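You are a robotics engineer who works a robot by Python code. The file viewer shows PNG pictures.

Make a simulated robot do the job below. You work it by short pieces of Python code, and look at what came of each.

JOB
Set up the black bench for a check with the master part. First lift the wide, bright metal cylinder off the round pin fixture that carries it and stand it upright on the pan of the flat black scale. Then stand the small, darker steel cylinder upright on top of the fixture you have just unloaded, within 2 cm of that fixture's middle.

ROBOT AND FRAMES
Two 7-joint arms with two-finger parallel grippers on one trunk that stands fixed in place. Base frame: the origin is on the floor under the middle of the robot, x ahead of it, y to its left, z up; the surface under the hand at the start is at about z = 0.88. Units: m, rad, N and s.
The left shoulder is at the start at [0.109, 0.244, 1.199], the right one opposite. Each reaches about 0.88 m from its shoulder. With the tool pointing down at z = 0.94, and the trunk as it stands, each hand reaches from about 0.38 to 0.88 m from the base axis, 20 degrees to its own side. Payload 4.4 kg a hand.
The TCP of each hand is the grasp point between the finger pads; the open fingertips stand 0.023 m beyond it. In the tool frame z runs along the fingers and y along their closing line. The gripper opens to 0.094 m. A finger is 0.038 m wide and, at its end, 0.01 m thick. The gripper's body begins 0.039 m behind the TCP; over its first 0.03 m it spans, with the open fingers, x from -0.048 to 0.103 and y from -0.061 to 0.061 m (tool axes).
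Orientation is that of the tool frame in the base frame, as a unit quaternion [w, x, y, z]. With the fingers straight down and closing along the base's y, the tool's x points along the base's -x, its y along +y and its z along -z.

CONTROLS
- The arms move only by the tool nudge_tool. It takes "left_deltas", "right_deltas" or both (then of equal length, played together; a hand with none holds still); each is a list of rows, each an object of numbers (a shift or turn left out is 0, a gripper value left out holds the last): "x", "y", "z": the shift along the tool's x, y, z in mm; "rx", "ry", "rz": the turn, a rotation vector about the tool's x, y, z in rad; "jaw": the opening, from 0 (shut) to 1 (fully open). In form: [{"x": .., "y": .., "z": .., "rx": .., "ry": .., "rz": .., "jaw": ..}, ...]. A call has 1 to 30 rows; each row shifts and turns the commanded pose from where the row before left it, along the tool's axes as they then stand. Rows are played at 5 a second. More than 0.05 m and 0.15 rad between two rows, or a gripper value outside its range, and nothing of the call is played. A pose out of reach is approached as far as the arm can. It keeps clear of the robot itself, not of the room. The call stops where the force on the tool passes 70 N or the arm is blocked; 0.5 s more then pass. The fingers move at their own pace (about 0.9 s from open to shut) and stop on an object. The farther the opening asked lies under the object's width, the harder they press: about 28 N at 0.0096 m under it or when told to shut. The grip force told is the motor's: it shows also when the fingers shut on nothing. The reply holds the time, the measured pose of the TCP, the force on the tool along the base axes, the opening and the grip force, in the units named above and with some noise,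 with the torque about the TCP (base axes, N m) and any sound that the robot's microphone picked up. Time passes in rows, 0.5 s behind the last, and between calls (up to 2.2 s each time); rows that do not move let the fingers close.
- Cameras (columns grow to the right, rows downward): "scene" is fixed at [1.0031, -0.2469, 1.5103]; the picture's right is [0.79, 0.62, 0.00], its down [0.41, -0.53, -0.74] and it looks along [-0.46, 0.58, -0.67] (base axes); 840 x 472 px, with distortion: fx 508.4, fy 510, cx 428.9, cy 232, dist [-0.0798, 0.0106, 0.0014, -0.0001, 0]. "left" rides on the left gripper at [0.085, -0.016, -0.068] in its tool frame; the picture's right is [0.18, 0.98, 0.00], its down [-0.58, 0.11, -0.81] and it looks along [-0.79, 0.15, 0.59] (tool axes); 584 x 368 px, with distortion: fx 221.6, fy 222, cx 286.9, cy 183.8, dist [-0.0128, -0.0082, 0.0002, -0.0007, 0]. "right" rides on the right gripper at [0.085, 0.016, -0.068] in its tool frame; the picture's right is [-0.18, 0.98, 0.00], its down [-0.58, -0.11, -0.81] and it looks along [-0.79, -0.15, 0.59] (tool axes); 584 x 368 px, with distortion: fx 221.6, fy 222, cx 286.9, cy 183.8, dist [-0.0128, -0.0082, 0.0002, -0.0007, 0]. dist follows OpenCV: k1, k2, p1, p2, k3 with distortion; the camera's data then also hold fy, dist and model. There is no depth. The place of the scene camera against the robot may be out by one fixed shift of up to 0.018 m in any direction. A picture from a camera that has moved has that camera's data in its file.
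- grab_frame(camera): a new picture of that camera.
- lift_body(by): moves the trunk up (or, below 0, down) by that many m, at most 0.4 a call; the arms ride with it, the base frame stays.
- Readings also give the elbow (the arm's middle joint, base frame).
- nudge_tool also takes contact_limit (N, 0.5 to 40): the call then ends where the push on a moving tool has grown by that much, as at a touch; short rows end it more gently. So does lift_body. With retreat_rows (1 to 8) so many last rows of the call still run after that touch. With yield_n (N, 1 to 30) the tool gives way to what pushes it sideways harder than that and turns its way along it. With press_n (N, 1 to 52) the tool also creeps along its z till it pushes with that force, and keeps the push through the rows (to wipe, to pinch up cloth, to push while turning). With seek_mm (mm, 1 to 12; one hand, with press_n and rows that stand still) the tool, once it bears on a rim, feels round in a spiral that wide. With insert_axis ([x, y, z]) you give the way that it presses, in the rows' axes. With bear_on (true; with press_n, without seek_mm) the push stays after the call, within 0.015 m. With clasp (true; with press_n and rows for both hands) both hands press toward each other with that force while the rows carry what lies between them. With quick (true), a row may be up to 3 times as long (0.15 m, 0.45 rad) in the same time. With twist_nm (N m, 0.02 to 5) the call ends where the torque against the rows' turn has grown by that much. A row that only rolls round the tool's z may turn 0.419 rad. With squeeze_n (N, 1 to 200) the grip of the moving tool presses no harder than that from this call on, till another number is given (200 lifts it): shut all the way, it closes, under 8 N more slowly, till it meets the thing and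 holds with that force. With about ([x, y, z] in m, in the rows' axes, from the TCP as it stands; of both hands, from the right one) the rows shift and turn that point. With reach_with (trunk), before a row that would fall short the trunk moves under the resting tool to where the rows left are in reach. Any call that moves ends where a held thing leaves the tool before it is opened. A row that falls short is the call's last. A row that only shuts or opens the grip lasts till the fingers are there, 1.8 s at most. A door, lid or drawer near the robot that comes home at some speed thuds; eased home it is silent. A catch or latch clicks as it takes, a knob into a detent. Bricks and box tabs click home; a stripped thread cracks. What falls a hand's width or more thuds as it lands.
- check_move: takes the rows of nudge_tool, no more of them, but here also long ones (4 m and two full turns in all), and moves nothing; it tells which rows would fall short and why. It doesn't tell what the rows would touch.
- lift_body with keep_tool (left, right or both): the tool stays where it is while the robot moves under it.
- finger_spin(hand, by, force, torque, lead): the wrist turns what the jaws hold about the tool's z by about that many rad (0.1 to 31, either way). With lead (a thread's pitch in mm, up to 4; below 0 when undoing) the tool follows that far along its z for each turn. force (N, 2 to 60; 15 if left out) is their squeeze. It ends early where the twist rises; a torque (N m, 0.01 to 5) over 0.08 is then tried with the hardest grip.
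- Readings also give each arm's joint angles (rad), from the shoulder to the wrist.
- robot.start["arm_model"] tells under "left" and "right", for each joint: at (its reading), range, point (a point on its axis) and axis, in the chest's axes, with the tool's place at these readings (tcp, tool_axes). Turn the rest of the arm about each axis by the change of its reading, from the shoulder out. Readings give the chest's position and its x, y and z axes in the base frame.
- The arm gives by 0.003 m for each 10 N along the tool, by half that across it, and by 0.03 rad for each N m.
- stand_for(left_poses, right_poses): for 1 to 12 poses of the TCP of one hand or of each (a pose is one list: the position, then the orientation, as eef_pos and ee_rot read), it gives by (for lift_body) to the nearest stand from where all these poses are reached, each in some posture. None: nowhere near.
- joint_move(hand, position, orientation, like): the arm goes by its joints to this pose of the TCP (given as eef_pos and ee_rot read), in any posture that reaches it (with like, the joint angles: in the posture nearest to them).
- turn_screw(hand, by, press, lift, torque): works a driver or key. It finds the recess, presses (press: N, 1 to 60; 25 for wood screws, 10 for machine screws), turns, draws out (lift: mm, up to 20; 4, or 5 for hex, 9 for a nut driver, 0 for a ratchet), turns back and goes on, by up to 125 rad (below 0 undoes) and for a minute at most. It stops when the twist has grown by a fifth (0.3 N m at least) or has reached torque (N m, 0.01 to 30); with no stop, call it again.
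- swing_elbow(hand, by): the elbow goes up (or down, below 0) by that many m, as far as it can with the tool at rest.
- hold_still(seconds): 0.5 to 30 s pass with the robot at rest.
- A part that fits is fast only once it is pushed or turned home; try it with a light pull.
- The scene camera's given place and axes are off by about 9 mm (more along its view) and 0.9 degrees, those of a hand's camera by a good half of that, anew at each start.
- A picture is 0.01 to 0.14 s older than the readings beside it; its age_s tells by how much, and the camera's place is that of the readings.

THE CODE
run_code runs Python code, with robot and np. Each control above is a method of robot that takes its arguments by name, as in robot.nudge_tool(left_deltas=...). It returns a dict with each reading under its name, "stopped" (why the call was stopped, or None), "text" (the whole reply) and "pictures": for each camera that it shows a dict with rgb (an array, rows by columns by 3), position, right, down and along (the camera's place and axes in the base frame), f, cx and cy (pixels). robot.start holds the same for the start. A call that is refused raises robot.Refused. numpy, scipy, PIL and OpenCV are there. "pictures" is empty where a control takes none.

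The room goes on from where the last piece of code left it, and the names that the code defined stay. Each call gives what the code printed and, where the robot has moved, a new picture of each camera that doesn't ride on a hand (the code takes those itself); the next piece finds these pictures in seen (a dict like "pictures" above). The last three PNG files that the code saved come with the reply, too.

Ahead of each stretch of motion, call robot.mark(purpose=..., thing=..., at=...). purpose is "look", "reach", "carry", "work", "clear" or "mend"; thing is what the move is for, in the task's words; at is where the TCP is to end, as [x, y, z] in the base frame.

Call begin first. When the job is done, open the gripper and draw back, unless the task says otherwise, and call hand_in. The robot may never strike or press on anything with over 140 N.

Request:
begin()

```text
The code runs in /workdir/runs/start0.
time: 0.0
left_eef_pos: [0.4683, 0.4345, 1.1591]
left_ee_rot: [0.001, 0.0, 1.0, 0.001]
left_force: [0.3, 0.6, -0.2]
left_moment: [0.05, -0.01, -0.01]
left_finger_gap: 0.0938
left_grasp_force: 0.0
left_joint angles: [0.463, 1.824, -0.073, 2.061, 1.876, -1.614, 0.592]
left_elbow: [0.1673, 0.6033, 1.2968]
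right_eef_pos: [0.6372, -0.0329, 1.145]
right_ee_rot: [0.0, 0.0, 1.0, -0.001]
right_force: [-0.1, 0.3, -0.6]
right_moment: [-0.03, -0.01, 0.05]
right_finger_gap: 0.0938
right_grasp_force: 0.1
right_joint angles: [1.625, 0.668, -0.976, 1.543, -1.604, 1.84, -1.943]
right_elbow: [0.4892, -0.3335, 1.216]
trunk travel left (down, up): [-0.211, 0.178]
chest position: [0.0795, 0.0008, 1.2032]
chest axes: [[0.9821, -0.0002, -0.1883], [0.0002, 1.0, 0.0], [0.1883, 0.0, 0.9821]]
at 0 s; pictures: scene
```

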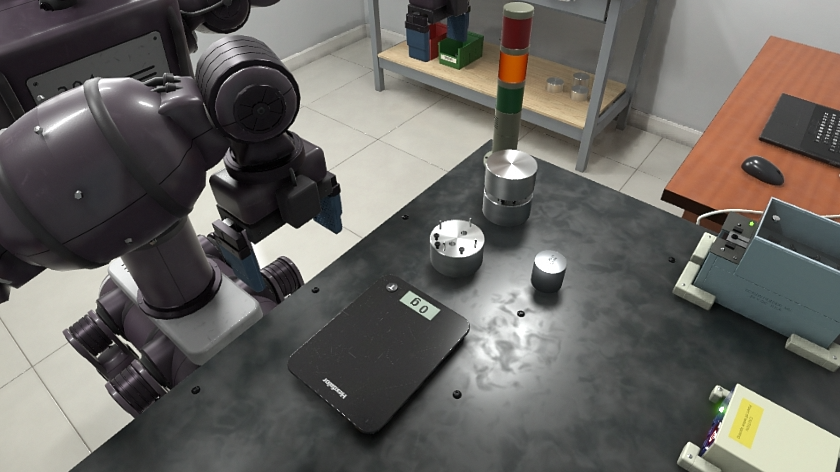

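```python
from PIL import Image
import cv2
print(robot.start.keys())
pics={}
for c in ["scene","left","right"]:
    r=robot.grab_frame(camera=c)
    p=r["pictures"][c]; pics[c]=p
    print(c,{k:v for k,v in p.items() if k!='rgb'})
s=pics['scene']['rgb']
Image.fromarray(s[120:320,400:600]).resize((1000,1000),Image.BICUBIC).save('a.png')
Image.fromarray(pics['left']['rgb']).resize((1168,736),Image.BICUBIC).save('l.png')
Image.fromarray(pics['right']['rgb']).resize((1168,736),Image.BICUBIC).save('r.png')
print(robot.start['arm_model'])
```

```text
dict_keys(['stopped', 'text', 'time', 'left_eef_pos', 'left_ee_rot', 'left_force', 'left_moment', 'left_finger_gap', 'left_grasp_force', 'left_joint angles', 'left_elbow', 'right_eef_pos', 'right_ee_rot', 'right_force', 'right_moment', 'right_finger_gap', 'right_grasp_force', 'right_joint angles', 'right_elbow', 'trunk travel left (down, up)', 'chest position', 'chest axes', 'pictures', 'arm_model'])
scene {'position': array([ 1.0031, -0.2469,  1.5103]), 'right': array([0.7851, 0.6194, 0.    ]), 'down': array([ 0.4149, -0.5259, -0.7425]), 'along': array([-0.4599,  0.583 , -0.6698]), 'f': 508.4, 'cx': 428.9, 'cy': 232.0, 'fy': 510.0, 'dist': array([-0.0798,  0.0106,  0.0014, -0.0001,  0.    ]), 'model': 'radial', 'age_s': 0.112}
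left {'position': array([0.3837, 0.4197, 1.2291]), 'right': array([-0.1832,  0.9831,  0.001 ]), 'down': array([0.58  , 0.1073, 0.8075]), 'along': array([ 0.7938,  0.1485, -0.5898]), 'f': 221.6, 'cx': 286.9, 'cy': 183.8, 'fy': 222.0, 'dist': array([-0.0128, -0.0082,  0.0002, -0.0007,  0.    ]), 'model': 'radial', 'age_s': 0.119}
right {'position': array([ 0.5539, -0.0174,  1.2128]), 'right': array([0.1838, 0.983 , 0.    ]), 'down': array([ 0.5815, -0.1087,  0.8063]), 'along': array([ 0.7925, -0.1482, -0.5915]), 'f': 221.6, 'cx': 286.9, 'cy': 183.8, 'fy': 222.0, 'dist': array([-0.0128, -0.0082,  0.0002, -0.0007,  0.    ]), 'model': 'radial', 'age_s': 0.122}
{'left': {'at': [0.46304, 1.82335, -0.074, 2.06193, 1.8764, -1.61391, 0.59202], 'range': [[-1.15192, 2.96706], [-0.40143, 2.56563], [-2.56563, 2.56563], [0.03491, 2.51327], [-2.86234, 2.86234], [-2.00713, 2.00713], [-3.00197, 3.00197]], 'point': [[0.02, 0.1708, 0.0], [0.0298, 0.2441, 0.0022], [0.0321, 0.3527, 0.0308], [0.067, 0.6024, 0.109], [0.1706, 0.566, 0.1435], [0.3599, 0.4349, 0.1901], [0.3704, 0.435, 0.1361]], 'axis': [[0.0, -0.9553, -0.2955], [0.8947, -0.132, 0.4267], [-0.0212, -0.9668, -0.2547], [0.3788, 0.228, -0.897], [-0.8059, 0.5578, -0.1986], [-0.5479, -0.8297, -0.1069], [-0.1894, -0.0014, 0.9819]], 'slides': [False, False, False, False, False, False, False], 'tcp': [0.3906, 0.4352, 0.0311], 'tool_axes': [[-0.9819, 0.0002, -0.1894], [-0.0001, 1.0, 0.0014], [0.1894, 0.0014, -0.9819]]}, 'right': {'at': [1.62473, 0.66864, -0.97512, 1.54235, -1.60308, 1.83958, -1.9422], 'range': [[-1.15192, 2.96706], [-0.40143, 2.56563], [-2.56563, 2.56563], [0.03491, 2.51327], [-2.86234, 2.86234], [-2.00713, 2.00713], [-3.00197, 3.00197]], 'point': [[0.02, -0.1708, 0.0], [0.0418, -0.238, 0.022], [0.1464, -0.275, 0.0394], [0.399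, -0.3325, 0.0901], [0.4608, -0.2444, 0.1308], [0.5299, -0.0333, 0.2076], [0.5403, -0.0333, 0.1536]], 'axis': [[0.0, -0.9553, 0.2955], [0.0539, -0.2951, -0.954], [0.9315, -0.3294, 0.1545], [-0.2465, -0.259, 0.9339], [0.294, 0.8983, 0.3267], [-0.915, 0.3632, -0.1754], [0.1882, 0.0, -0.9821]], 'slides': [False, False, False, False, False, False, False], 'tcp': [0.5604, -0.0333, 0.0485], 'tool_axes': [[-0.9821, 0.0004, -0.1882], [0.0004, 1.0, 0.0], [0.1882, 0.0, -0.9821]]}}
at 0 s; pictures: a.png, l.png, r.png
```

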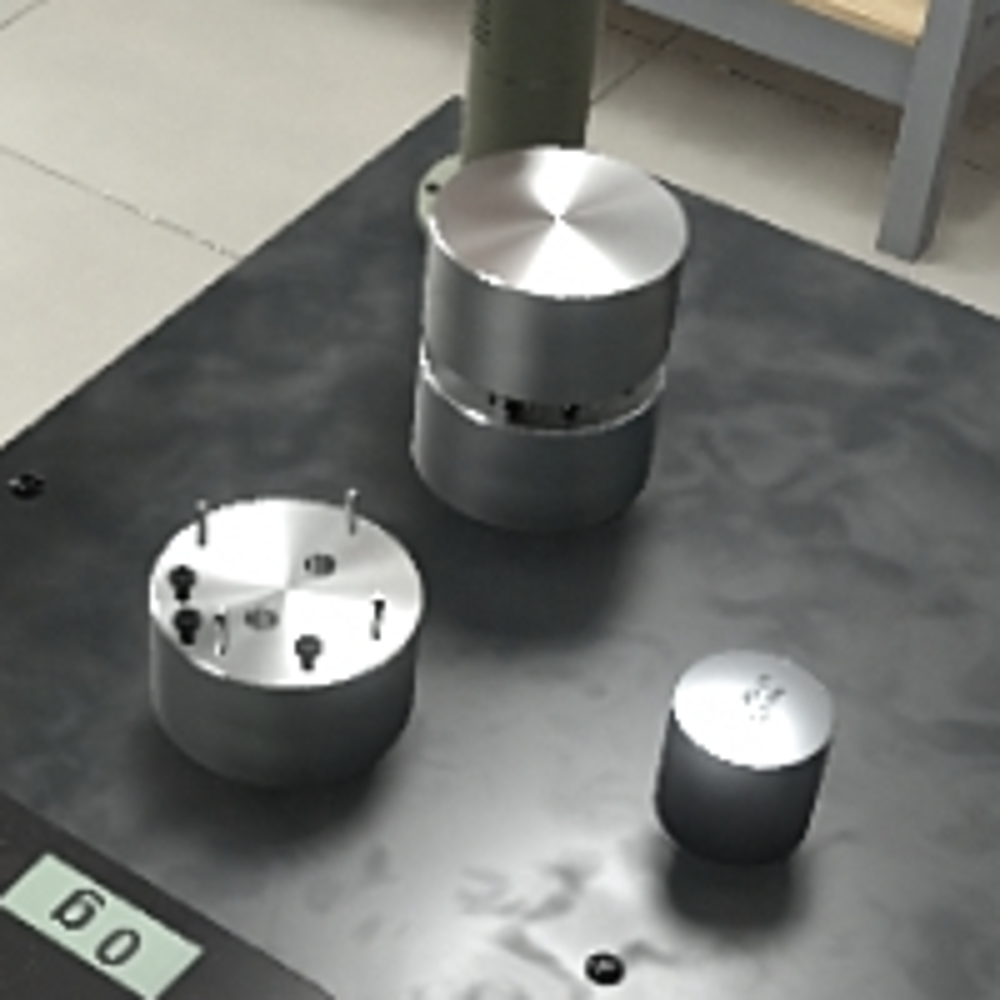

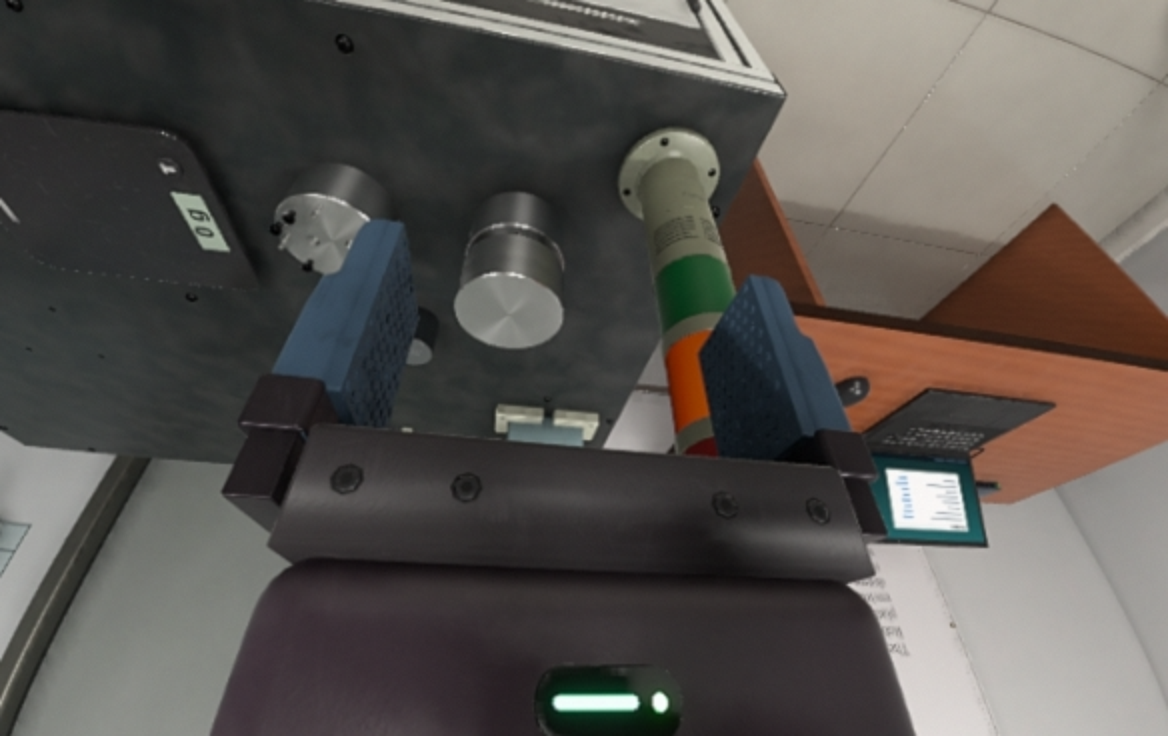

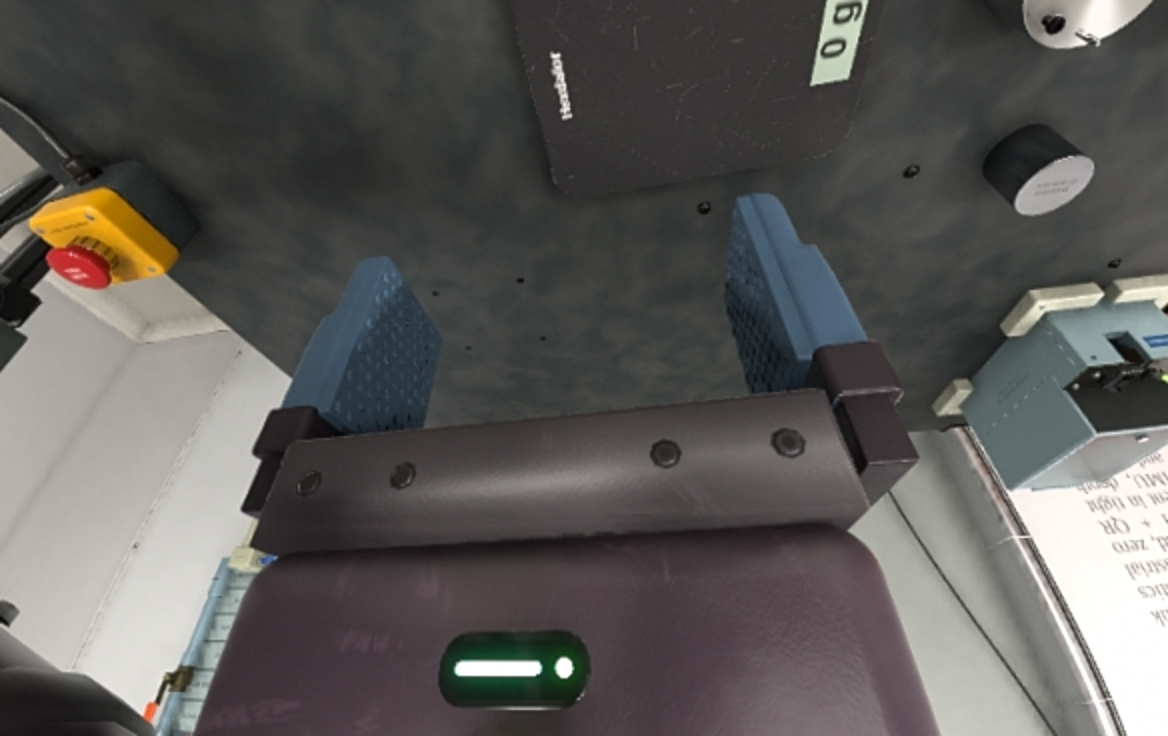

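```python
from scipy.spatial.transform import Rotation as Rot
from scipy.optimize import least_squares
def KD(p): return np.array([[p['f'],0,p['cx']],[0,p['fy'],p['cy']],[0,0,1.]]),np.array(p['dist'],float)
def Rm(p): return np.array([p['right'],p['down'],p['along']],float)
def ray(p,u,v):
    K,D=KD(p); n=cv2.undistortPoints(np.array([[[u,v]]],float),K,D)[0,0]
    d=Rm(p).T@np.array([n[0],n[1],1]); return np.array(p['position'],float),d/np.linalg.norm(d)
def proj(p,X):
    K,D=KD(p); X=np.atleast_2d(X); c=(X-p['position'])@Rm(p).T
    return cv2.projectPoints(c.reshape(-1,1,3),np.zeros(3),np.zeros(3),K,D)[0].reshape(-1,2)
def onz(p,u,v,z):
    o,d=ray(p,u,v); return o+d*(z-o[2])/d[2]
def tri(obs):
    A=np.zeros((3,3));b=np.zeros(3);rs=[ray(*o) for o in obs]
    for o,d in rs:
        M=np.eye(3)-np.outer(d,d);A+=M;b+=M@o
    X=np.linalg.solve(A,b)
    return X,[float(np.linalg.norm(np.cross(X-o,d))) for o,d in rs]
def crop(p,box,s,fn,gamma=1,pts=None,grid=10):
    x0,y0,x1,y1=box
    im=p['rgb'][y0:y1,x0:x1]
    im=(255*(im/255.)**gamma).astype(np.uint8)
    im=cv2.resize(im,None,fx=s,fy=s,interpolation=cv2.INTER_CUBIC).copy()
    if grid:
      for x in range((x0//grid+1)*grid,x1,grid):
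        X=int((x-x0+.5)*s); cv2.line(im,(X,0),(X,8),(255,255,0),1); cv2.putText(im,str(x),(X-12,20),0,.35,(255,255,0),1)
      for y in range((y0//grid+1)*grid,y1,grid):
        Y=int((y-y0+.5)*s); cv2.line(im,(0,Y),(8,Y),(255,255,0),1); cv2.putText(im,str(y),(10,Y+4),0,.35,(255,255,0),1)
    if pts is not None:
        for u,v in pts:
            cv2.circle(im,(int(round((u-x0+.5)*s)),int(round((v-y0+.5)*s))),1,(255,0,0),-1)
    Image.fromarray(im).save(fn)
S,L,Rr=pics['scene'],pics['left'],pics['right']
print('wide top',tri([(S,400+558/5-.5,120+219/5-.5),(L,509/2-.5,311/2-.5)]))
print('small top',tri([(S,400+753/5-.5,120+708/5-.5),(Rr,1053/2-.5,184/2-.5)]))
print('bolt',tri([(S,400+604/5-.5,120+968/5-.5),(Rr,911/2-.5,171/2-.5)]))
print('bolt2',tri([(S,457,394),(Rr,704/2-.5,208/2-.5),(L,191/2-.5,297/2-.5)]))
print('bolt3',tri([(S,400+27/5-.5,120+486/5-.5),(L,344/2-.5,43/2-.5)]))
crop(S,(470,135,555,235),10,'a.png',.8)
crop(L,(120,60,310,200),6,'l.png',.8)
crop(S,(280,265,480,440),5,'r.png',.7)
```

```text
wide top (array([0.64869924, 0.42309862, 0.99338383]), [0.01100110823485202, 0.011001108234851929])
small top (array([0.79916996, 0.32182882, 0.91315861]), [0.013666875868026717, 0.01366687586802666])
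bolt (array([0.8000888 , 0.23365199, 0.87032626]), [0.012192285163405382, 0.012192285163405278])
bolt2 (array([0.80349674, 0.05990086, 0.87374743]), [0.007725333140957068, 0.009358236655100443, 0.0020831975503107164])
bolt3 (array([0.51514802, 0.29432418, 0.89268284]), [0.0028696344528625246, 0.0028696344528625064])
at 0 s; pictures: a.png, l.png, r.png
```

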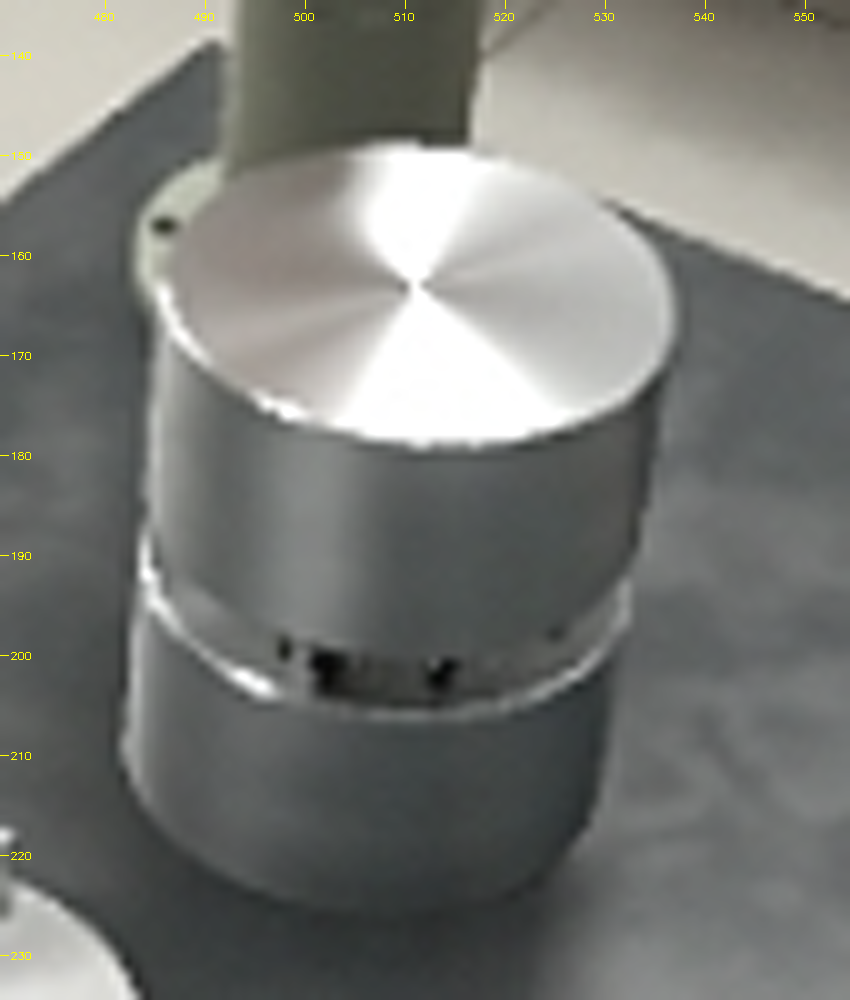

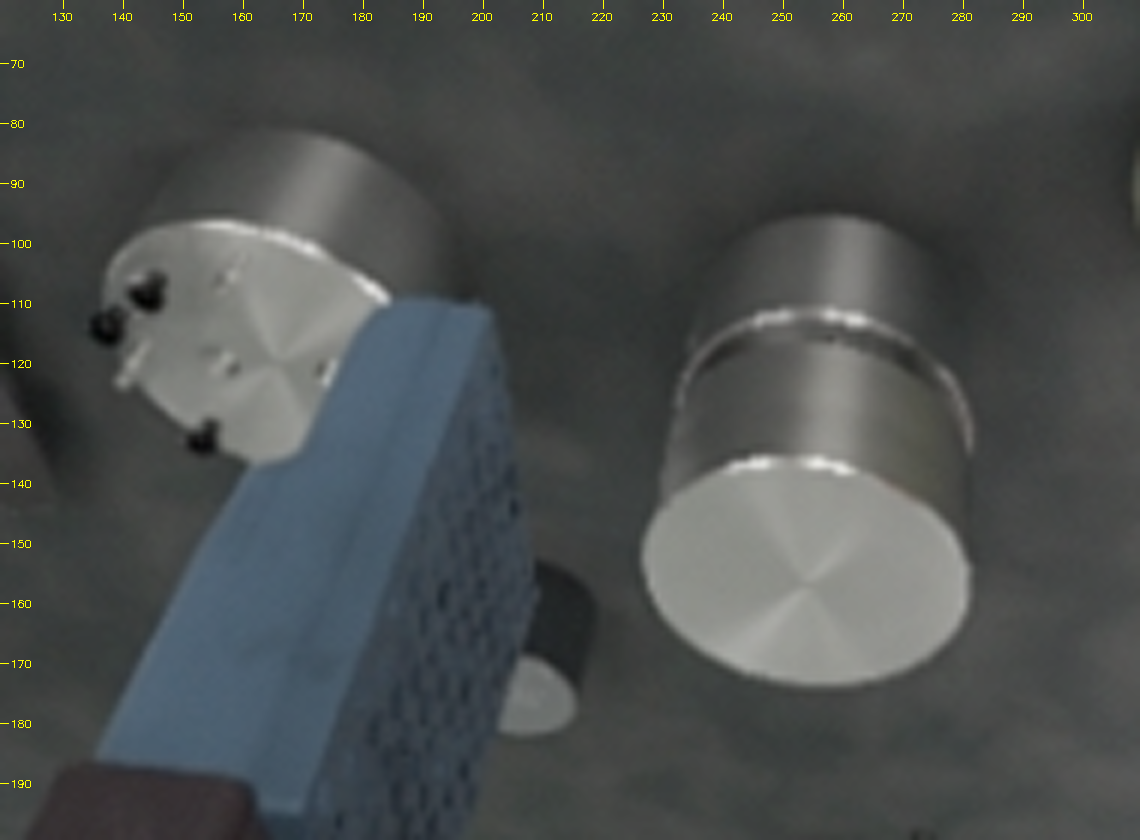

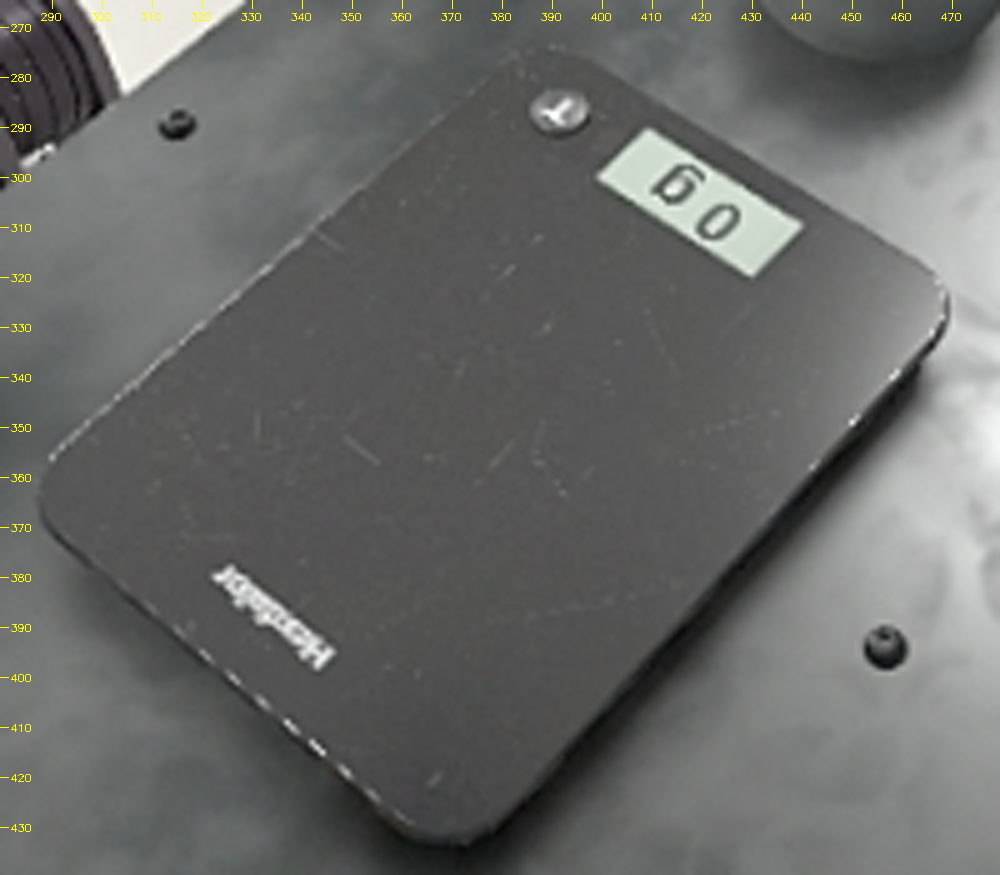

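```python
crop(L,(0,0,190,160),6,'l.png',.7)
crop(Rr,(340,0,584,150),5,'r.png',.7)
crop(S,(395,200,580,325),6,'a.png',.9)
```

```text
at 0 s; pictures: l.png, r.png, a.png
```

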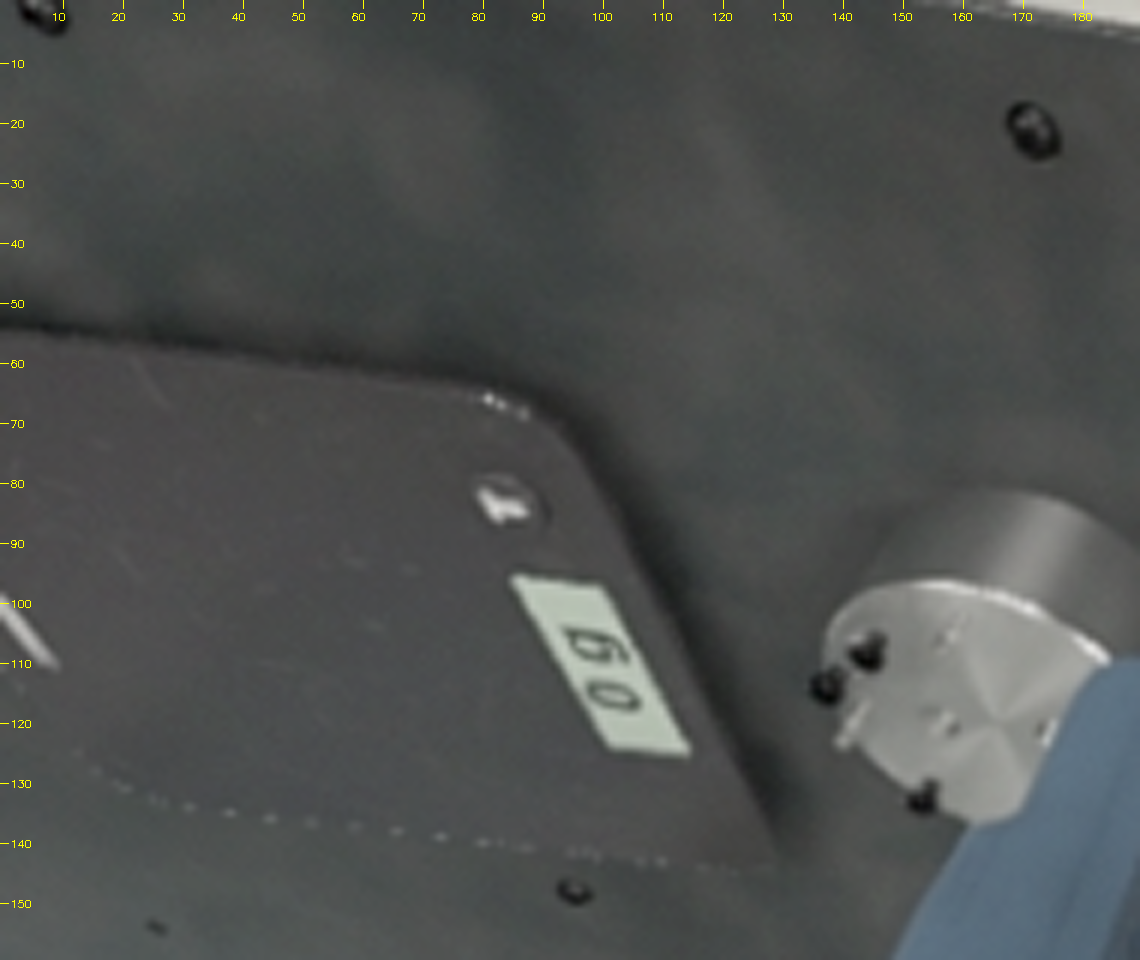

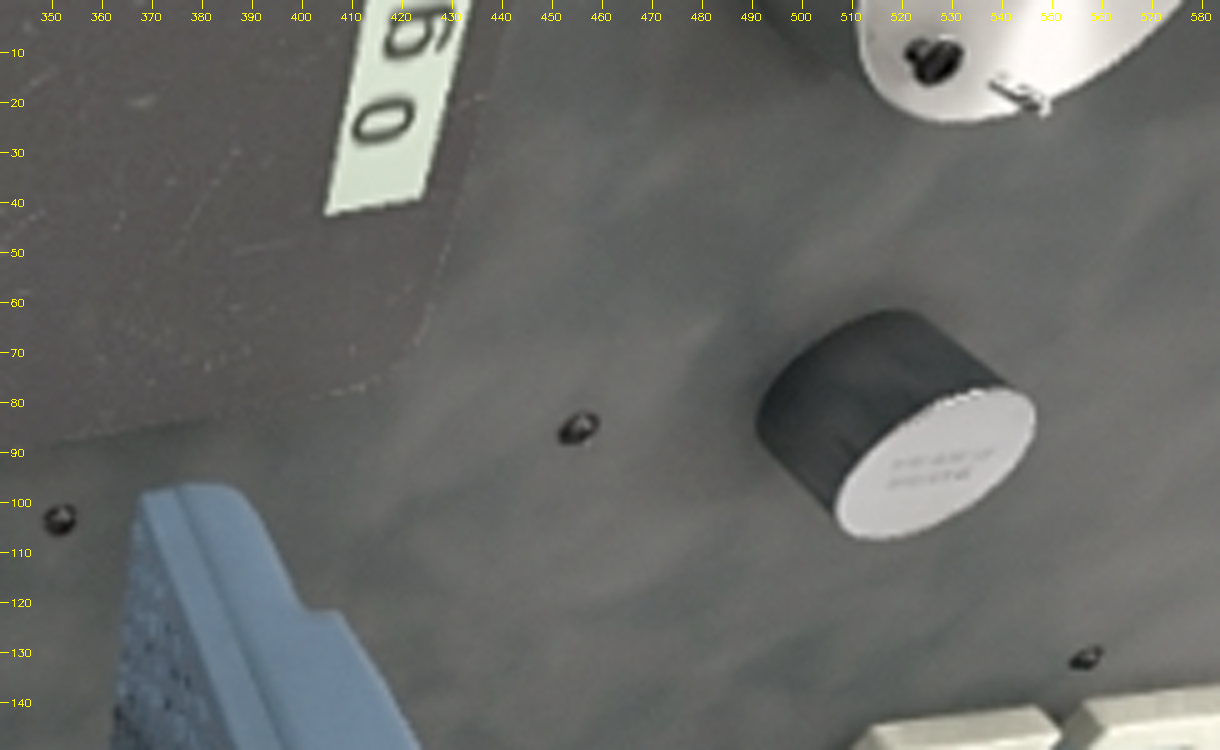

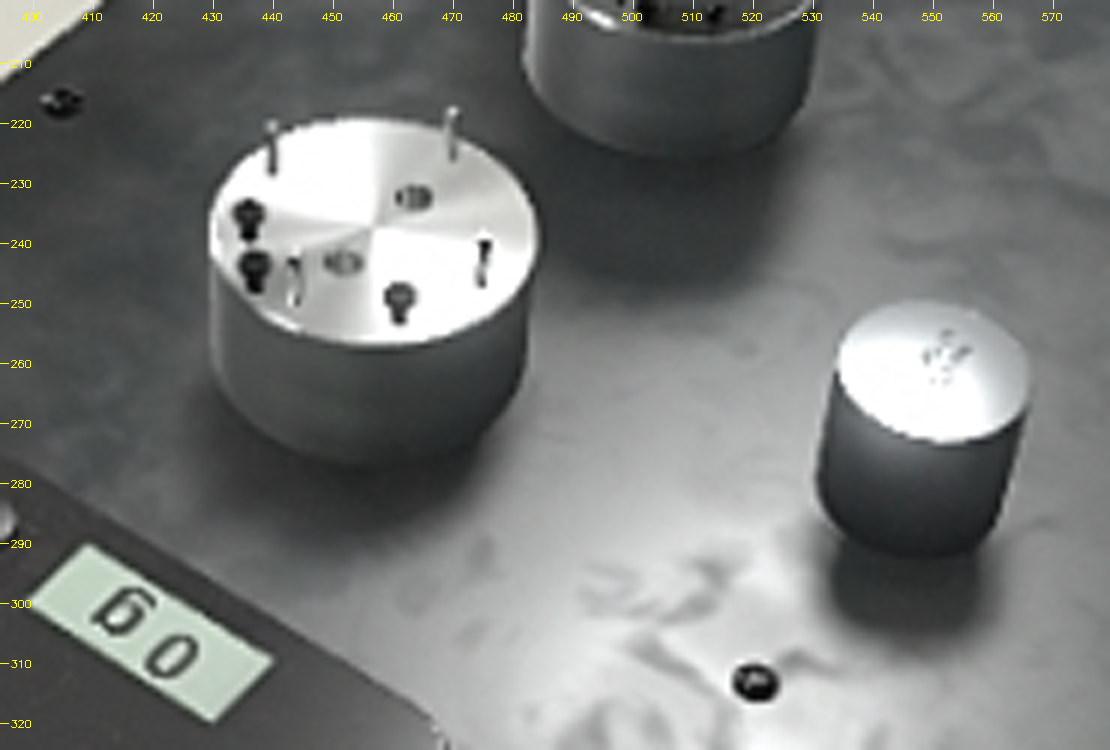

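```python
crop(S,(390,0,550,170),6,'l.png',.7)
crop(S,(195,150,360,305),6,'r.png',.7)
crop(L,(290,40,430,240),5,'a.png',.8)
```

```text
at 0 s; pictures: l.png, r.png, a.png
```

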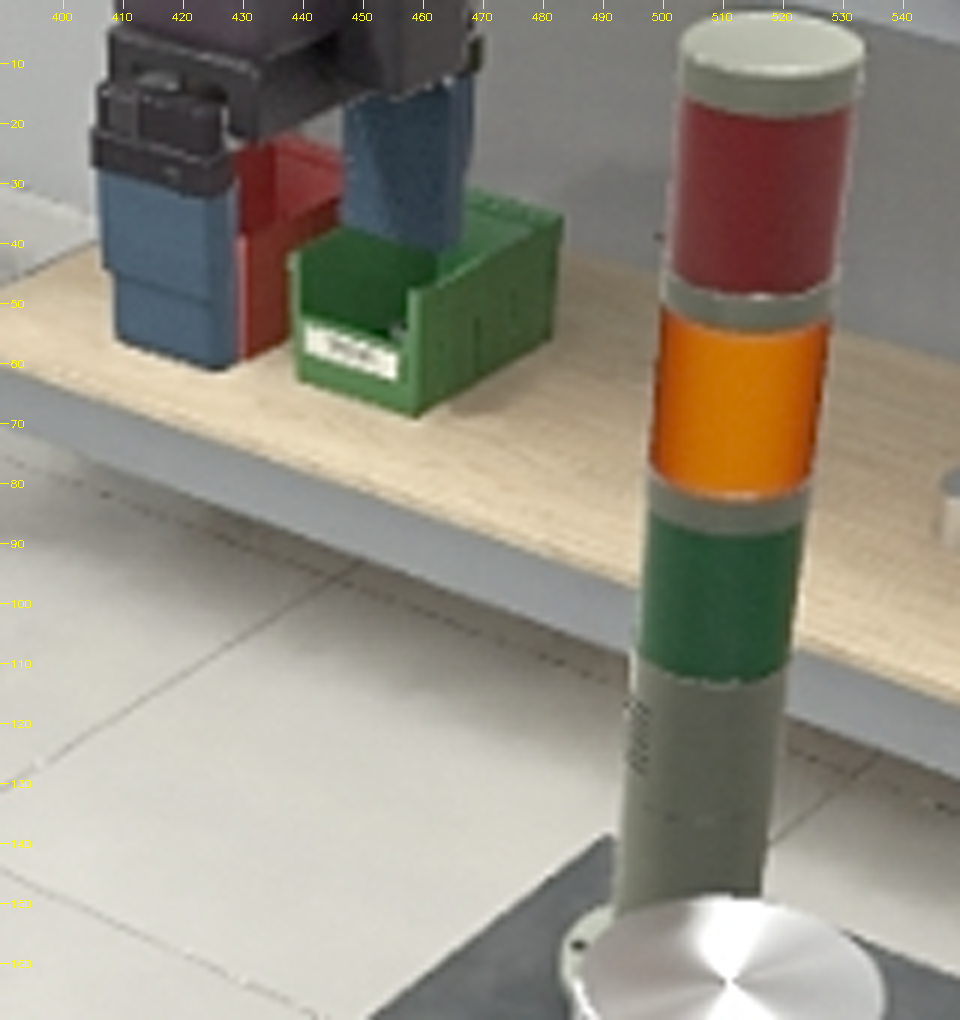

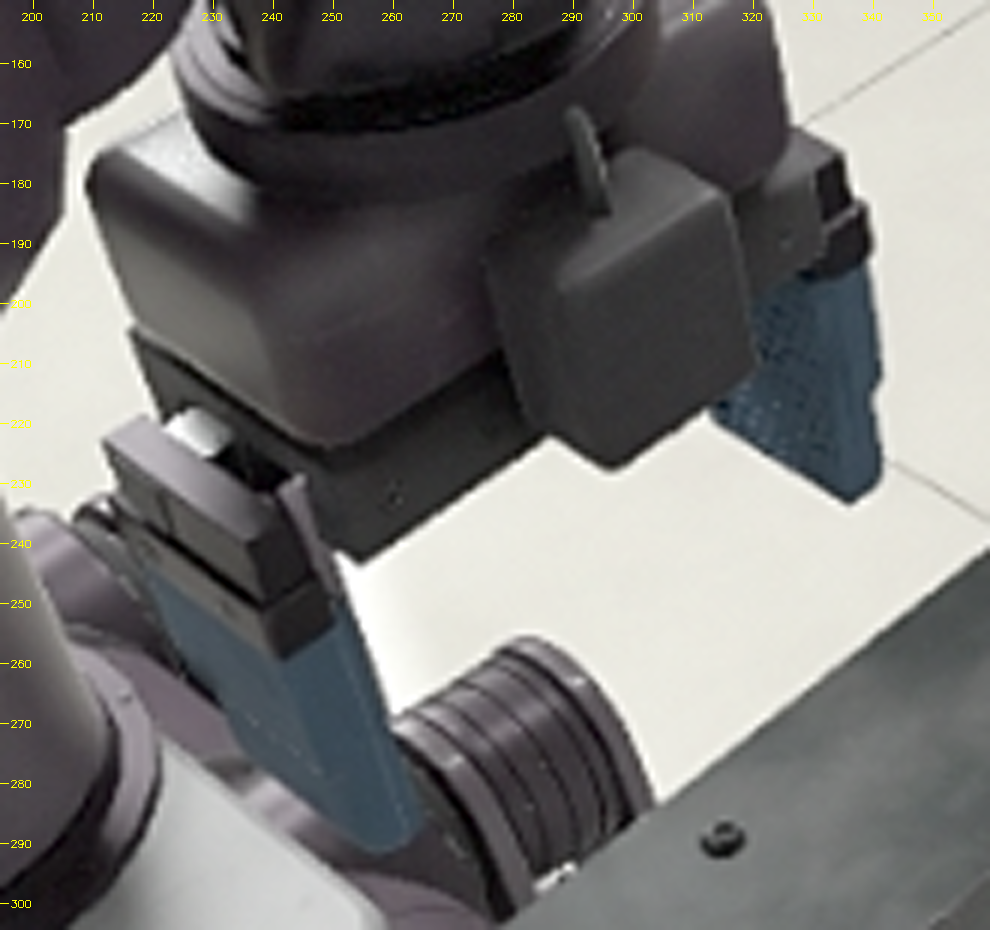

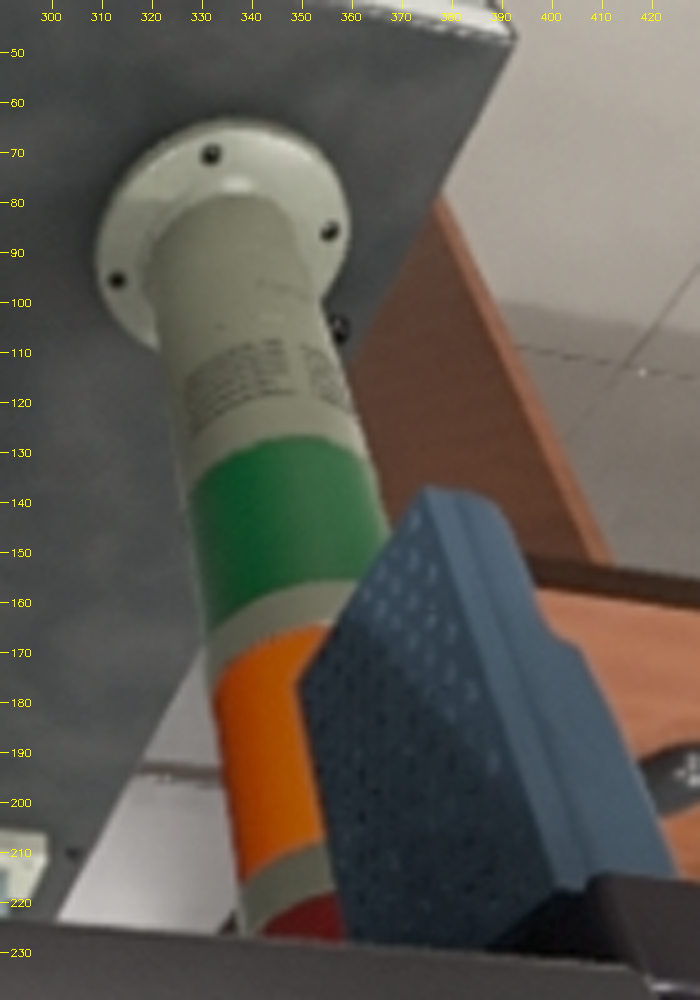

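```python
def q2R(q): return Rot.from_quat([q[1],q[2],q[3],q[0]]).as_matrix()
st=robot.start
TL=(np.array(st['left_eef_pos']),q2R(st['left_ee_rot'])); TR=(np.array(st['right_eef_pos']),q2R(st['right_ee_rot']))
tips=np.array([[sx*.019,sy*.047,.023] for sy in(1,-1) for sx in (1,-1)])
for n,p,T in [('L',L,TL),('R',Rr,TR),('S-L',S,TL),('S-R',S,TR)]:
    print(n,proj(p,tips@T[1].T+T[0]).round(1).tolist())
def adj(p,d):
    # d: shift (camera axes), rotvec (camera axes)
    R=Rm(p); q=dict(p); q['position']=np.array(p['position'])+R.T@d[:3]
    R2=Rot.from_rotvec(d[3:]).as_matrix().T@R
    q['right'],q['down'],q['along']=R2; return q
F={
'wide':{'S':(511.1,163.1),'L':(254.0,156.5)},
'fx2':{'S':(456.7,237.6),'L':(165.7,119.5)},
'sc1':{'S':(436,234.8),'L':(144,108.7)},
'sc2':{'S':(437,243.7),'L':(137.2,114)},
'sc3':{'S':(461,248.8),'L':(153.2,132.8),'R':(527,12)},
'small':{'S':(550,261.2),'R':(526.5,92.3)},
'd1':{'S':(408.7,290),'L':(99.7,97)},
'd2':{'S':(440.3,309.5),'L':(114.8,125.6),'R':(424,39)},
'd3':{'S':(430,320),'L':(101,124),'R':(404.7,42.6)},
'd4':{'S':(399,299.8),'L':(84.3,95.1)},
'T':{'S':(391.5,286.7),'L':(83.5,83.5)},
'b1':{'S':(520.5,313.2),'R':(455.3,85.2)},
'b2':{'S':(456.7,394),'R':(351.6,103.6),'L':(95.3,148)},
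'b3':{'S':(404.8,216.6),'L':(171.7,21.2)},
'b4':{'S':(315,289.4),'L':(6.8,1.0)},
'b5':{'S':(671.5,259),'R':(556.8,131.2)},
'corner':{'S':(491,138.3),'L':(392.8,48.3)},
'tw':{'S':(485.8,157),'L':(313,95.6)},
}
names=list(F)
base={'S':S,'L':L,'R':Rr}
X0=np.array([tri([(base[c],*uv) for c,uv in F[n].items()])[0] for n in names])
known=[('L',TL,0,(375.3,137)),('L',TL,1,(349,176.5)),('L',TL,2,(201,110.5)),('R',TR,0,(368,98.5)),('R',TR,2,(193,128)),('R',TR,3,(220,168.5)),
 ('S',TR,1,(336.5,233.3)),('S',TR,0,(313,219)),('S',TL,0,(447,36.5)),('S',TL,1,(463,41.5))]
def res(x,verbose=False):
    C={c:adj(base[c],x[6*i:6*i+6]) for i,c in enumerate('SLR')}
    X=x[18:].reshape(-1,3); r=[]
    for n,P in zip(names,X):
        for c,uv in F[n].items():
            e=proj(C[c],P)[0]-uv; r+=list(e/.5)
            if verbose: print(n,c,e.round(1),P.round(4))
    for c,T,i,uv in known:
        e=proj(C[c],T[1]@tips[i]+T[0])[0]-uv; r+=list(e/2.0)
        if verbose: print('tip',c,e.round(1))
    r+=list(x[0:3]/.012)+list(x[3:6]/.012)+list(x[6:9]/.004)+list(x[9:12]/.007)+list(x[12:15]/.004)+list(x[15:18]/.007)
    for g in (['b1','b2','b3','b4','b5'],['d1','d2','d3','d4'],['sc1','sc2','sc3']):
        z=np.array([X[names.index(n),2] for n in g]); r+=list((z-z.mean())/.0005)
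    return np.array(r)
sol=least_squares(res,np.r_[np.zeros(18),X0.ravel()],loss='soft_l1',x_scale=.01)
res(sol.x,True); print(sol.x[:18].reshape(3,6).round(4))
```

```text
L [[379.4, 126.0], [350.0, 171.3], [192.5, 96.2], [202.2, 152.9]]
R [[380.9, 97.1], [371.3, 154.5], [190.5, 127.6], [221.3, 173.3]]
S-L [[437.8, 50.4], [454.4, 55.5], [404.9, 67.3], [421.9, 73.1]]
S-R [[308.2, 224.7], [330.7, 238.4], [241.9, 270.6], [264.2, 287.3]]
wide S [-0.2  0.1] [0.6438 0.4121 0.9844]
wide L [0.1 0.2] [0.6438 0.4121 0.9844]
fx2 S [ 0. -0.] [0.6444 0.2579 0.9245]
fx2 L [-0. -0.] [0.6444 0.2579 0.9245]
sc1 S [-0.   0.1] [0.6202 0.2343 0.9338]
sc1 L [ 0.1 -0.1] [0.6202 0.2343 0.9338]
sc2 S [-0.1 -0.1] [0.6334 0.2197 0.9336]
sc2 L [0.  0.2] [0.6334 0.2197 0.9336]
sc3 S [0.  0.1] [0.67   0.2339 0.9337]
sc3 L [-0.1 -0. ] [0.67   0.2339 0.9337]
sc3 R [ 0.1 -0. ] [0.67   0.2339 0.9337]
small S [ 0.  -0.1] [0.7883 0.3062 0.9238]
small R [-0.1 -0. ] [0.7883 0.3062 0.9238]
d1 S [ 0.1 -0.1] [0.6389 0.1434 0.8968]
d1 L [-0.2  0. ] [0.6389 0.1434 0.8968]
d2 S [ 0.1 -0. ] [0.6999 0.1436 0.8969]
d2 L [-0.  -0.2] [0.6999 0.1436 0.8969]
d2 R [-0.  0.] [0.6999 0.1436 0.8969]
d3 S [0.1 0. ] [0.7001 0.1191 0.897 ]
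d3 L [ 0.  -0.2] [0.7001 0.1191 0.897 ]
d3 R [-0. -0.] [0.7001 0.1191 0.897 ]
d4 S [-0.3 -0. ] [0.6395 0.1191 0.8968]
d4 L [0.1 0.2] [0.6395 0.1191 0.8968]
T S [ 0. -0.] [0.6151 0.1304 0.8987]
T L [-0. -0.] [0.6151 0.1304 0.8987]
b1 S [-0.  0.] [0.7908 0.2245 0.8788]
b1 R [0.  0.1] [0.7908 0.2245 0.8788]
b2 S [-0.   0.1] [0.7949 0.0567 0.8788]
b2 R [-0.  -0.2] [0.7949 0.0567 0.8788]
b2 L [0.  0.3] [0.7949 0.0567 0.8788]
b3 S [-0.   0.1] [0.5102 0.2826 0.8789]
b3 L [ 0. -0.] [0.5102 0.2826 0.8789]
b4 S [0.3 0. ] [0.5119 0.0627 0.8788]
b4 L [-0.2 -0.1] [0.5119 0.0627 0.8788]
b5 S [-0.1  0.1] [0.9343 0.4818 0.8788]
b5 R [0.1 0.1] [0.9343 0.4818 0.8788]
corner S [-0.7  0.3] [0.4883 0.5971 0.8782]
corner L [0.2 0.3] [0.4883 0.5971 0.8782]
tw S [ 6.6 -0.4] [0.5599 0.4911 0.9187]
tw L [-0.3 -0.5] [0.5599 0.4911 0.9187]
tip L [-0.2 -0.8]
tip L [-0.7  0.6]
tip L [ 0.6 -0.7]
tip R [ 0.3 -0.2]
tip R [-0.7 -0.6]
tip R [1.1 2. ]
tip S [-0.4 -0.4]
tip S [-0.7 -0.7]
tip S [-0.4 -0.7]
tip S [ 1.  -0.4]
[[-0.0065 -0.0046  0.0303 -0.0199 -0.0091 -0.0014]
 [-0.0002 -0.0034 -0.0084  0.0012 -0.0058 -0.0008]
 [ 0.0021  0.0024 -0.0084 -0.0006  0.0028  0.0054]]
at 0 s; pictures: none, as the robot has not moved
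```

```python
F.pop('tw',None); names=list(F)
X0=np.array([tri([(base[c],*uv) for c,uv in F[n].items()])[0] for n in names])
def res(x,verbose=False):
    C={c:adj(base[c],x[6*i:6*i+6]) for i,c in enumerate('SLR')}
    g=x[18:21]; tp=np.array([[sx*(.019+g[0]),sy*(.047+g[1]),.023+g[2]] for sy in(1,-1) for sx in (1,-1)])
    X=x[21:].reshape(-1,3); r=list(g/np.array([.002,.002,.006]))
    for n,P in zip(names,X):
        for c,uv in F[n].items():
            e=proj(C[c],P)[0]-uv; r+=list(e/.3)
        if verbose: print(n,P.round(4))
    for c,T,i,uv in known:
        e=proj(C[c],T[1]@tp[i]+T[0])[0]-uv; r+=list(e/1.5)
        if verbose: print('tip',c,e.round(1))
    r+=list(x[0:3]/np.array([.01,.01,.015]))+list(x[3:6]/.012)+list(x[6:9]/.003)+list(x[9:12]/.006)+list(x[12:15]/.003)+list(x[15:18]/.006)
    for g in (['b1','b2','b3','b4','b5'],['d1','d2','d3','d4'],['sc1','sc2','sc3']):
        z=np.array([X[names.index(n),2] for n in g]); r+=list((z-z.mean())/.0005)
    return np.array(r)
sol=least_squares(res,np.r_[np.zeros(21),X0.ravel()],loss='soft_l1',x_scale=.01)
res(sol.x,True); print(sol.x[:18].reshape(3,6).round(4),sol.x[18:21])
dS,dL,dR=sol.x[:18].reshape(3,6)
Sa,La,Ra=adj(S,dS),adj(L,dL),adj(Rr,dR)
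P={n:sol.x[21:].reshape(-1,3)[i] for i,n in enumerate(names)}
w=P['wide']
print('wide r',[np.linalg.norm(onz(Sa,u,v,w[2])-w).round(4) for u,v in [(485.3,162),(537.2,165),(513,179.2),(510,148.8)]],[np.linalg.norm(onz(La,u,v,w[2])-w).round(4) for u,v in [(226.5,152),(281.3,156),(256,174),(252,135.5)]])
w=P['small']
print('small r',[np.linalg.norm(onz(Sa,u,v,w[2])-w).round(4) for u,v in [(534,260),(566.3,263),(552,273.2),(549,249.5)]])
w=P['fx2']
print('fx r',[np.linalg.norm(onz(Sa,u,v,w[2])-w).round(4) for u,v in [(429.3,237),(484.3,239),(457,257),(457,219)]])
for nm,(u,v),(u2,v2) in [('p1',(439.8,228.5),(439.8,220)),('p2',(470,226),(470,217.7)),('p3',(474.8,247),(475.3,238.5)),('p4',(443.5,250.3),(443.5,241.5))]:
    b=onz(Sa,u,v,w[2]); o,d=ray(Sa,u2,v2); t=((b-o)[:2]@d[:2])/(d[:2]@d[:2]); print(nm,(b-w).round(4),np.linalg.norm(b-w).round(4),(o+t*d)[2]-w[2])
print('scale',[onz(Sa,u,v,P['d1'][2]).round(3) for u,v in [(388,270),(474,322),(370,438),(284,363)]])
```

```text
wide [0.6439 0.4119 0.9804]
fx2 [0.6445 0.2577 0.9207]
sc1 [0.6203 0.2341 0.9301]
sc2 [0.6335 0.2195 0.9298]
sc3 [0.6702 0.2337 0.93  ]
small [0.7884 0.3058 0.9201]
d1 [0.639  0.1432 0.893 ]
d2 [0.6999 0.1434 0.8932]
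d3 [0.7001 0.1189 0.8934]
d4 [0.6395 0.1189 0.8931]
T [0.6151 0.1302 0.895 ]
b1 [0.7909 0.2243 0.8749]
b2 [0.795  0.0566 0.8751]
b3 [0.5102 0.2823 0.8749]
b4 [0.5118 0.0624 0.875 ]
b5 [0.9341 0.481  0.8749]
corner [0.4883 0.5978 0.8733]
tip L [-0.8 -0.5]
tip L [-0.  -0.9]
tip L [ 0.5 -0.1]
tip R [0.8 0.2]
tip R [-0.5 -0.3]
tip R [0.1 0.6]
tip S [-1.1 -0.4]
tip S [-0.2 -0.1]
tip S [ 0.2 -0.9]
tip S [ 0.8 -0.9]
[[-0.0049 -0.0034  0.0328 -0.022  -0.0111 -0.0008]
 [-0.0003 -0.0059 -0.0067  0.0017 -0.0054 -0.0003]
 [ 0.0022 -0.0001 -0.0061  0.0008  0.002   0.0052]] [-0.00083957  0.00036583  0.00395675]
wide r [np.float64(0.0441), np.float64(0.0445), np.float64(0.0451), np.float64(0.0435)] [np.float64(0.0436), np.float64(0.0443), np.float64(0.0453), np.float64(0.0444)]
small r [np.float64(0.0247), np.float64(0.0249), np.float64(0.0251), np.float64(0.0253)]
fx r [np.float64(0.0444), np.float64(0.0444), np.float64(0.0433), np.float64(0.045)]
p1 [-0.0347  0.      0.    ] 0.0347 0.018759259864798206
p2 [0.0007 0.0358 0.    ] 0.0358 0.018265675394443126
p3 [0.0351 0.0006 0.    ] 0.0351 0.018653913579774972
p4 [ 0.0007 -0.036   0.    ] 0.036 0.019314872399771144
scale [array([0.586, 0.154, 0.893]), array([0.752, 0.156, 0.893]), array([ 0.753, -0.064,  0.893]), array([ 0.59 , -0.062,  0.893])]
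at 0 s; pictures: none, as the robot has not moved
```

```python
def circ(c,r,z,n=90):
    a=np.linspace(0,2*np.pi,n,endpoint=False); return np.c_[c[0]+r*np.cos(a),c[1]+r*np.sin(a),np.full(n,z)]
# tower axis: intersection of the vertical planes through the rays
def xyline(p,u,v):
    o,d=ray(p,u,v); n=np.array([-d[1],d[0]]); n/=np.linalg.norm(n); return n,n@o[:2]
ls=[xyline(Sa,518,6.5),xyline(Sa,505.5,140),xyline(La,334,88),xyline(La,347,143)]
tw=np.linalg.lstsq(np.array([l[0] for l in ls]),np.array([l[1] for l in ls]),rcond=None)[0]
def zat(p,u,v,c,r=0):
    o,d=ray(p,u,v); h=np.linalg.norm(d[:2]); t=((c[:2]-o[:2])@d[:2]/h-r)/h; return (o+t*d)[2]
zt=zat(Sa,518,6.5,tw); print('tower',tw,zt,np.linalg.norm(onz(Sa,533.7,7.5,zt)-onz(Sa,502.7,6,zt))/2)
w=P['wide']
print([round(zat(Sa,u,v,w,.0445),4) for u,v in [(511,179),(509,199.5),(508,206),(506,225.5)]])
print([round(zat(La,u,v,w,.0445),4) for u,v in [(254,136),(256,116.5),(256.5,112),(258,95)]])
print('small bottom',zat(Sa,548,292.3,P['small'],.025))
q0=[0,0,1,0]
for pos in ([.644,.412,.96],[.67,.04,.92],[.788,.306,.905],[.788,.306,1.02]):
    print(pos,robot.stand_for(left_poses=[pos+q0])['text'])
d=TL[1].T@(np.array([.644,.412,1.03])-TL[0])*1000
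print(robot.check_move(left_deltas=[dict(x=d[0],y=d[1],z=d[2]),dict(z=70)]))
```

```text
tower [0.56077133 0.53114803] 1.194311776184697 0.025551036937520102
[np.float64(0.9803), np.float64(0.9368), np.float64(0.9222), np.float64(0.8768)]
[np.float64(0.9816), np.float64(0.9365), np.float64(0.925), np.float64(0.8774)]
small bottom 0.8770011436282197
[0.644, 0.412, 0.96] by: 0.0
[0.67, 0.04, 0.92] by: -0.2
[0.788, 0.306, 0.905] by: -0.2
[0.788, 0.306, 1.02] by: -0.2
{'stopped': None, 'text': 'every row is in reach', 'every row is in reach': '', 'pictures': {}}
at 0 s; pictures: scene
```

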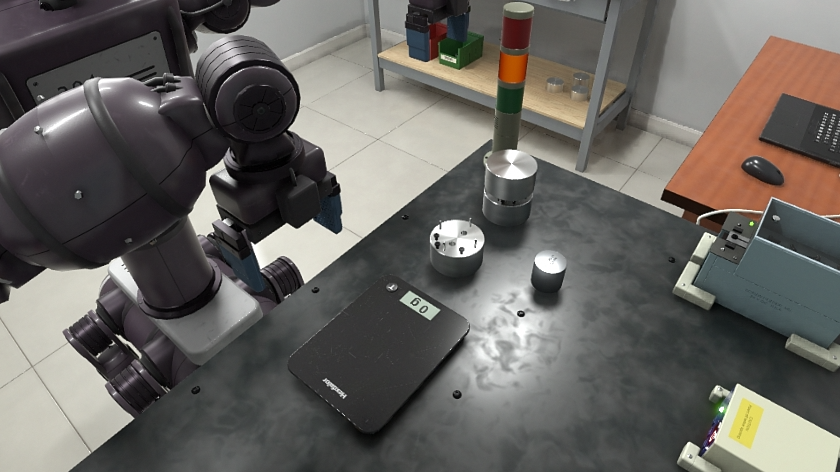

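```python
def Rdown(yaw=0,pitch=0):
    # yaw about base z; pitch>0: fingers lean outward (away from robot)
    return Rot.from_euler('z',yaw,degrees=True).as_matrix()@Rot.from_euler('y',-pitch,degrees=True).as_matrix()@np.diag([-1,1,-1.])
def R2q(R):
    q=Rot.from_matrix(R).as_quat(); return [q[3],q[0],q[1],q[2]]
def rows_from(T0,poses,jaws=None):
    p,R=T0; out=[]
    for i,(p1,R1) in enumerate(poses):
        d=R.T@(np.array(p1)-p)*1000; w=Rot.from_matrix(R.T@R1).as_rotvec()
        row=dict(x=float(d[0]),y=float(d[1]),z=float(d[2]),rx=float(w[0]),ry=float(w[1]),rz=float(w[2]))
        if jaws is not None and jaws[i] is not None: row['jaw']=float(jaws[i])
        out.append(row); p,R=np.array(p1),R1
    return out
for yaw in (0,-20,20):
  R=Rdown(yaw)
  print(yaw,robot.check_move(left_deltas=rows_from(TL,[([.644,.412,1.03],R),([.644,.412,.96],R),([.644,.412,1.02],R),([.67,.04,1.0],R),([.67,.04,.92],R)]))['text'])
  print(yaw,robot.check_move(left_deltas=rows_from(TL,[([.644,.412,1.03],R),([.788,.306,1.02],R),([.788,.306,.95],R),([.788,.306,.905],R)]))['text'])
  rp=[([.55,-.3,1.145],Rdown())]*8
  print(yaw,'both',robot.check_move(left_deltas=rows_from(TL,[([.644,.412,1.03],R),([.644,.412,.96],R),([.644,.412,1.02],R),([.67,.04,1.0],R),([.67,.04,.92],R),([.67,.04,1.0],R),([.788,.306,1.0],R),([.788,.306,.905],R)]),right_deltas=rows_from(TR,rp))['text'])
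```

```text
0 left hand would fall short: row 4, 5 (row 4: the arm would meet the other arm; short by 0.032 m and 0.0 rad; another posture of the arm reaches the last pose; with reach_with the robot looks for a place from which the rows are in reach)
0 every row is in reach
0 both every row is in reach
-20 left hand would fall short: row 4, 5 (row 4: the arm would meet the other arm; short by 0.032 m and 0.0 rad; another posture of the arm reaches the last pose; with reach_with the robot looks for a place from which the rows are in reach)
-20 every row is in reach
-20 both every row is in reach
20 left hand would fall short: row 4, 5 (row 4: the arm would meet the other arm; short by 0.032 m and 0.0 rad; another posture of the arm reaches the last pose; with reach_with the robot looks for a place from which the rows are in reach)
20 every row is in reach
20 both every row is in reach
at 0 s; pictures: scene
```

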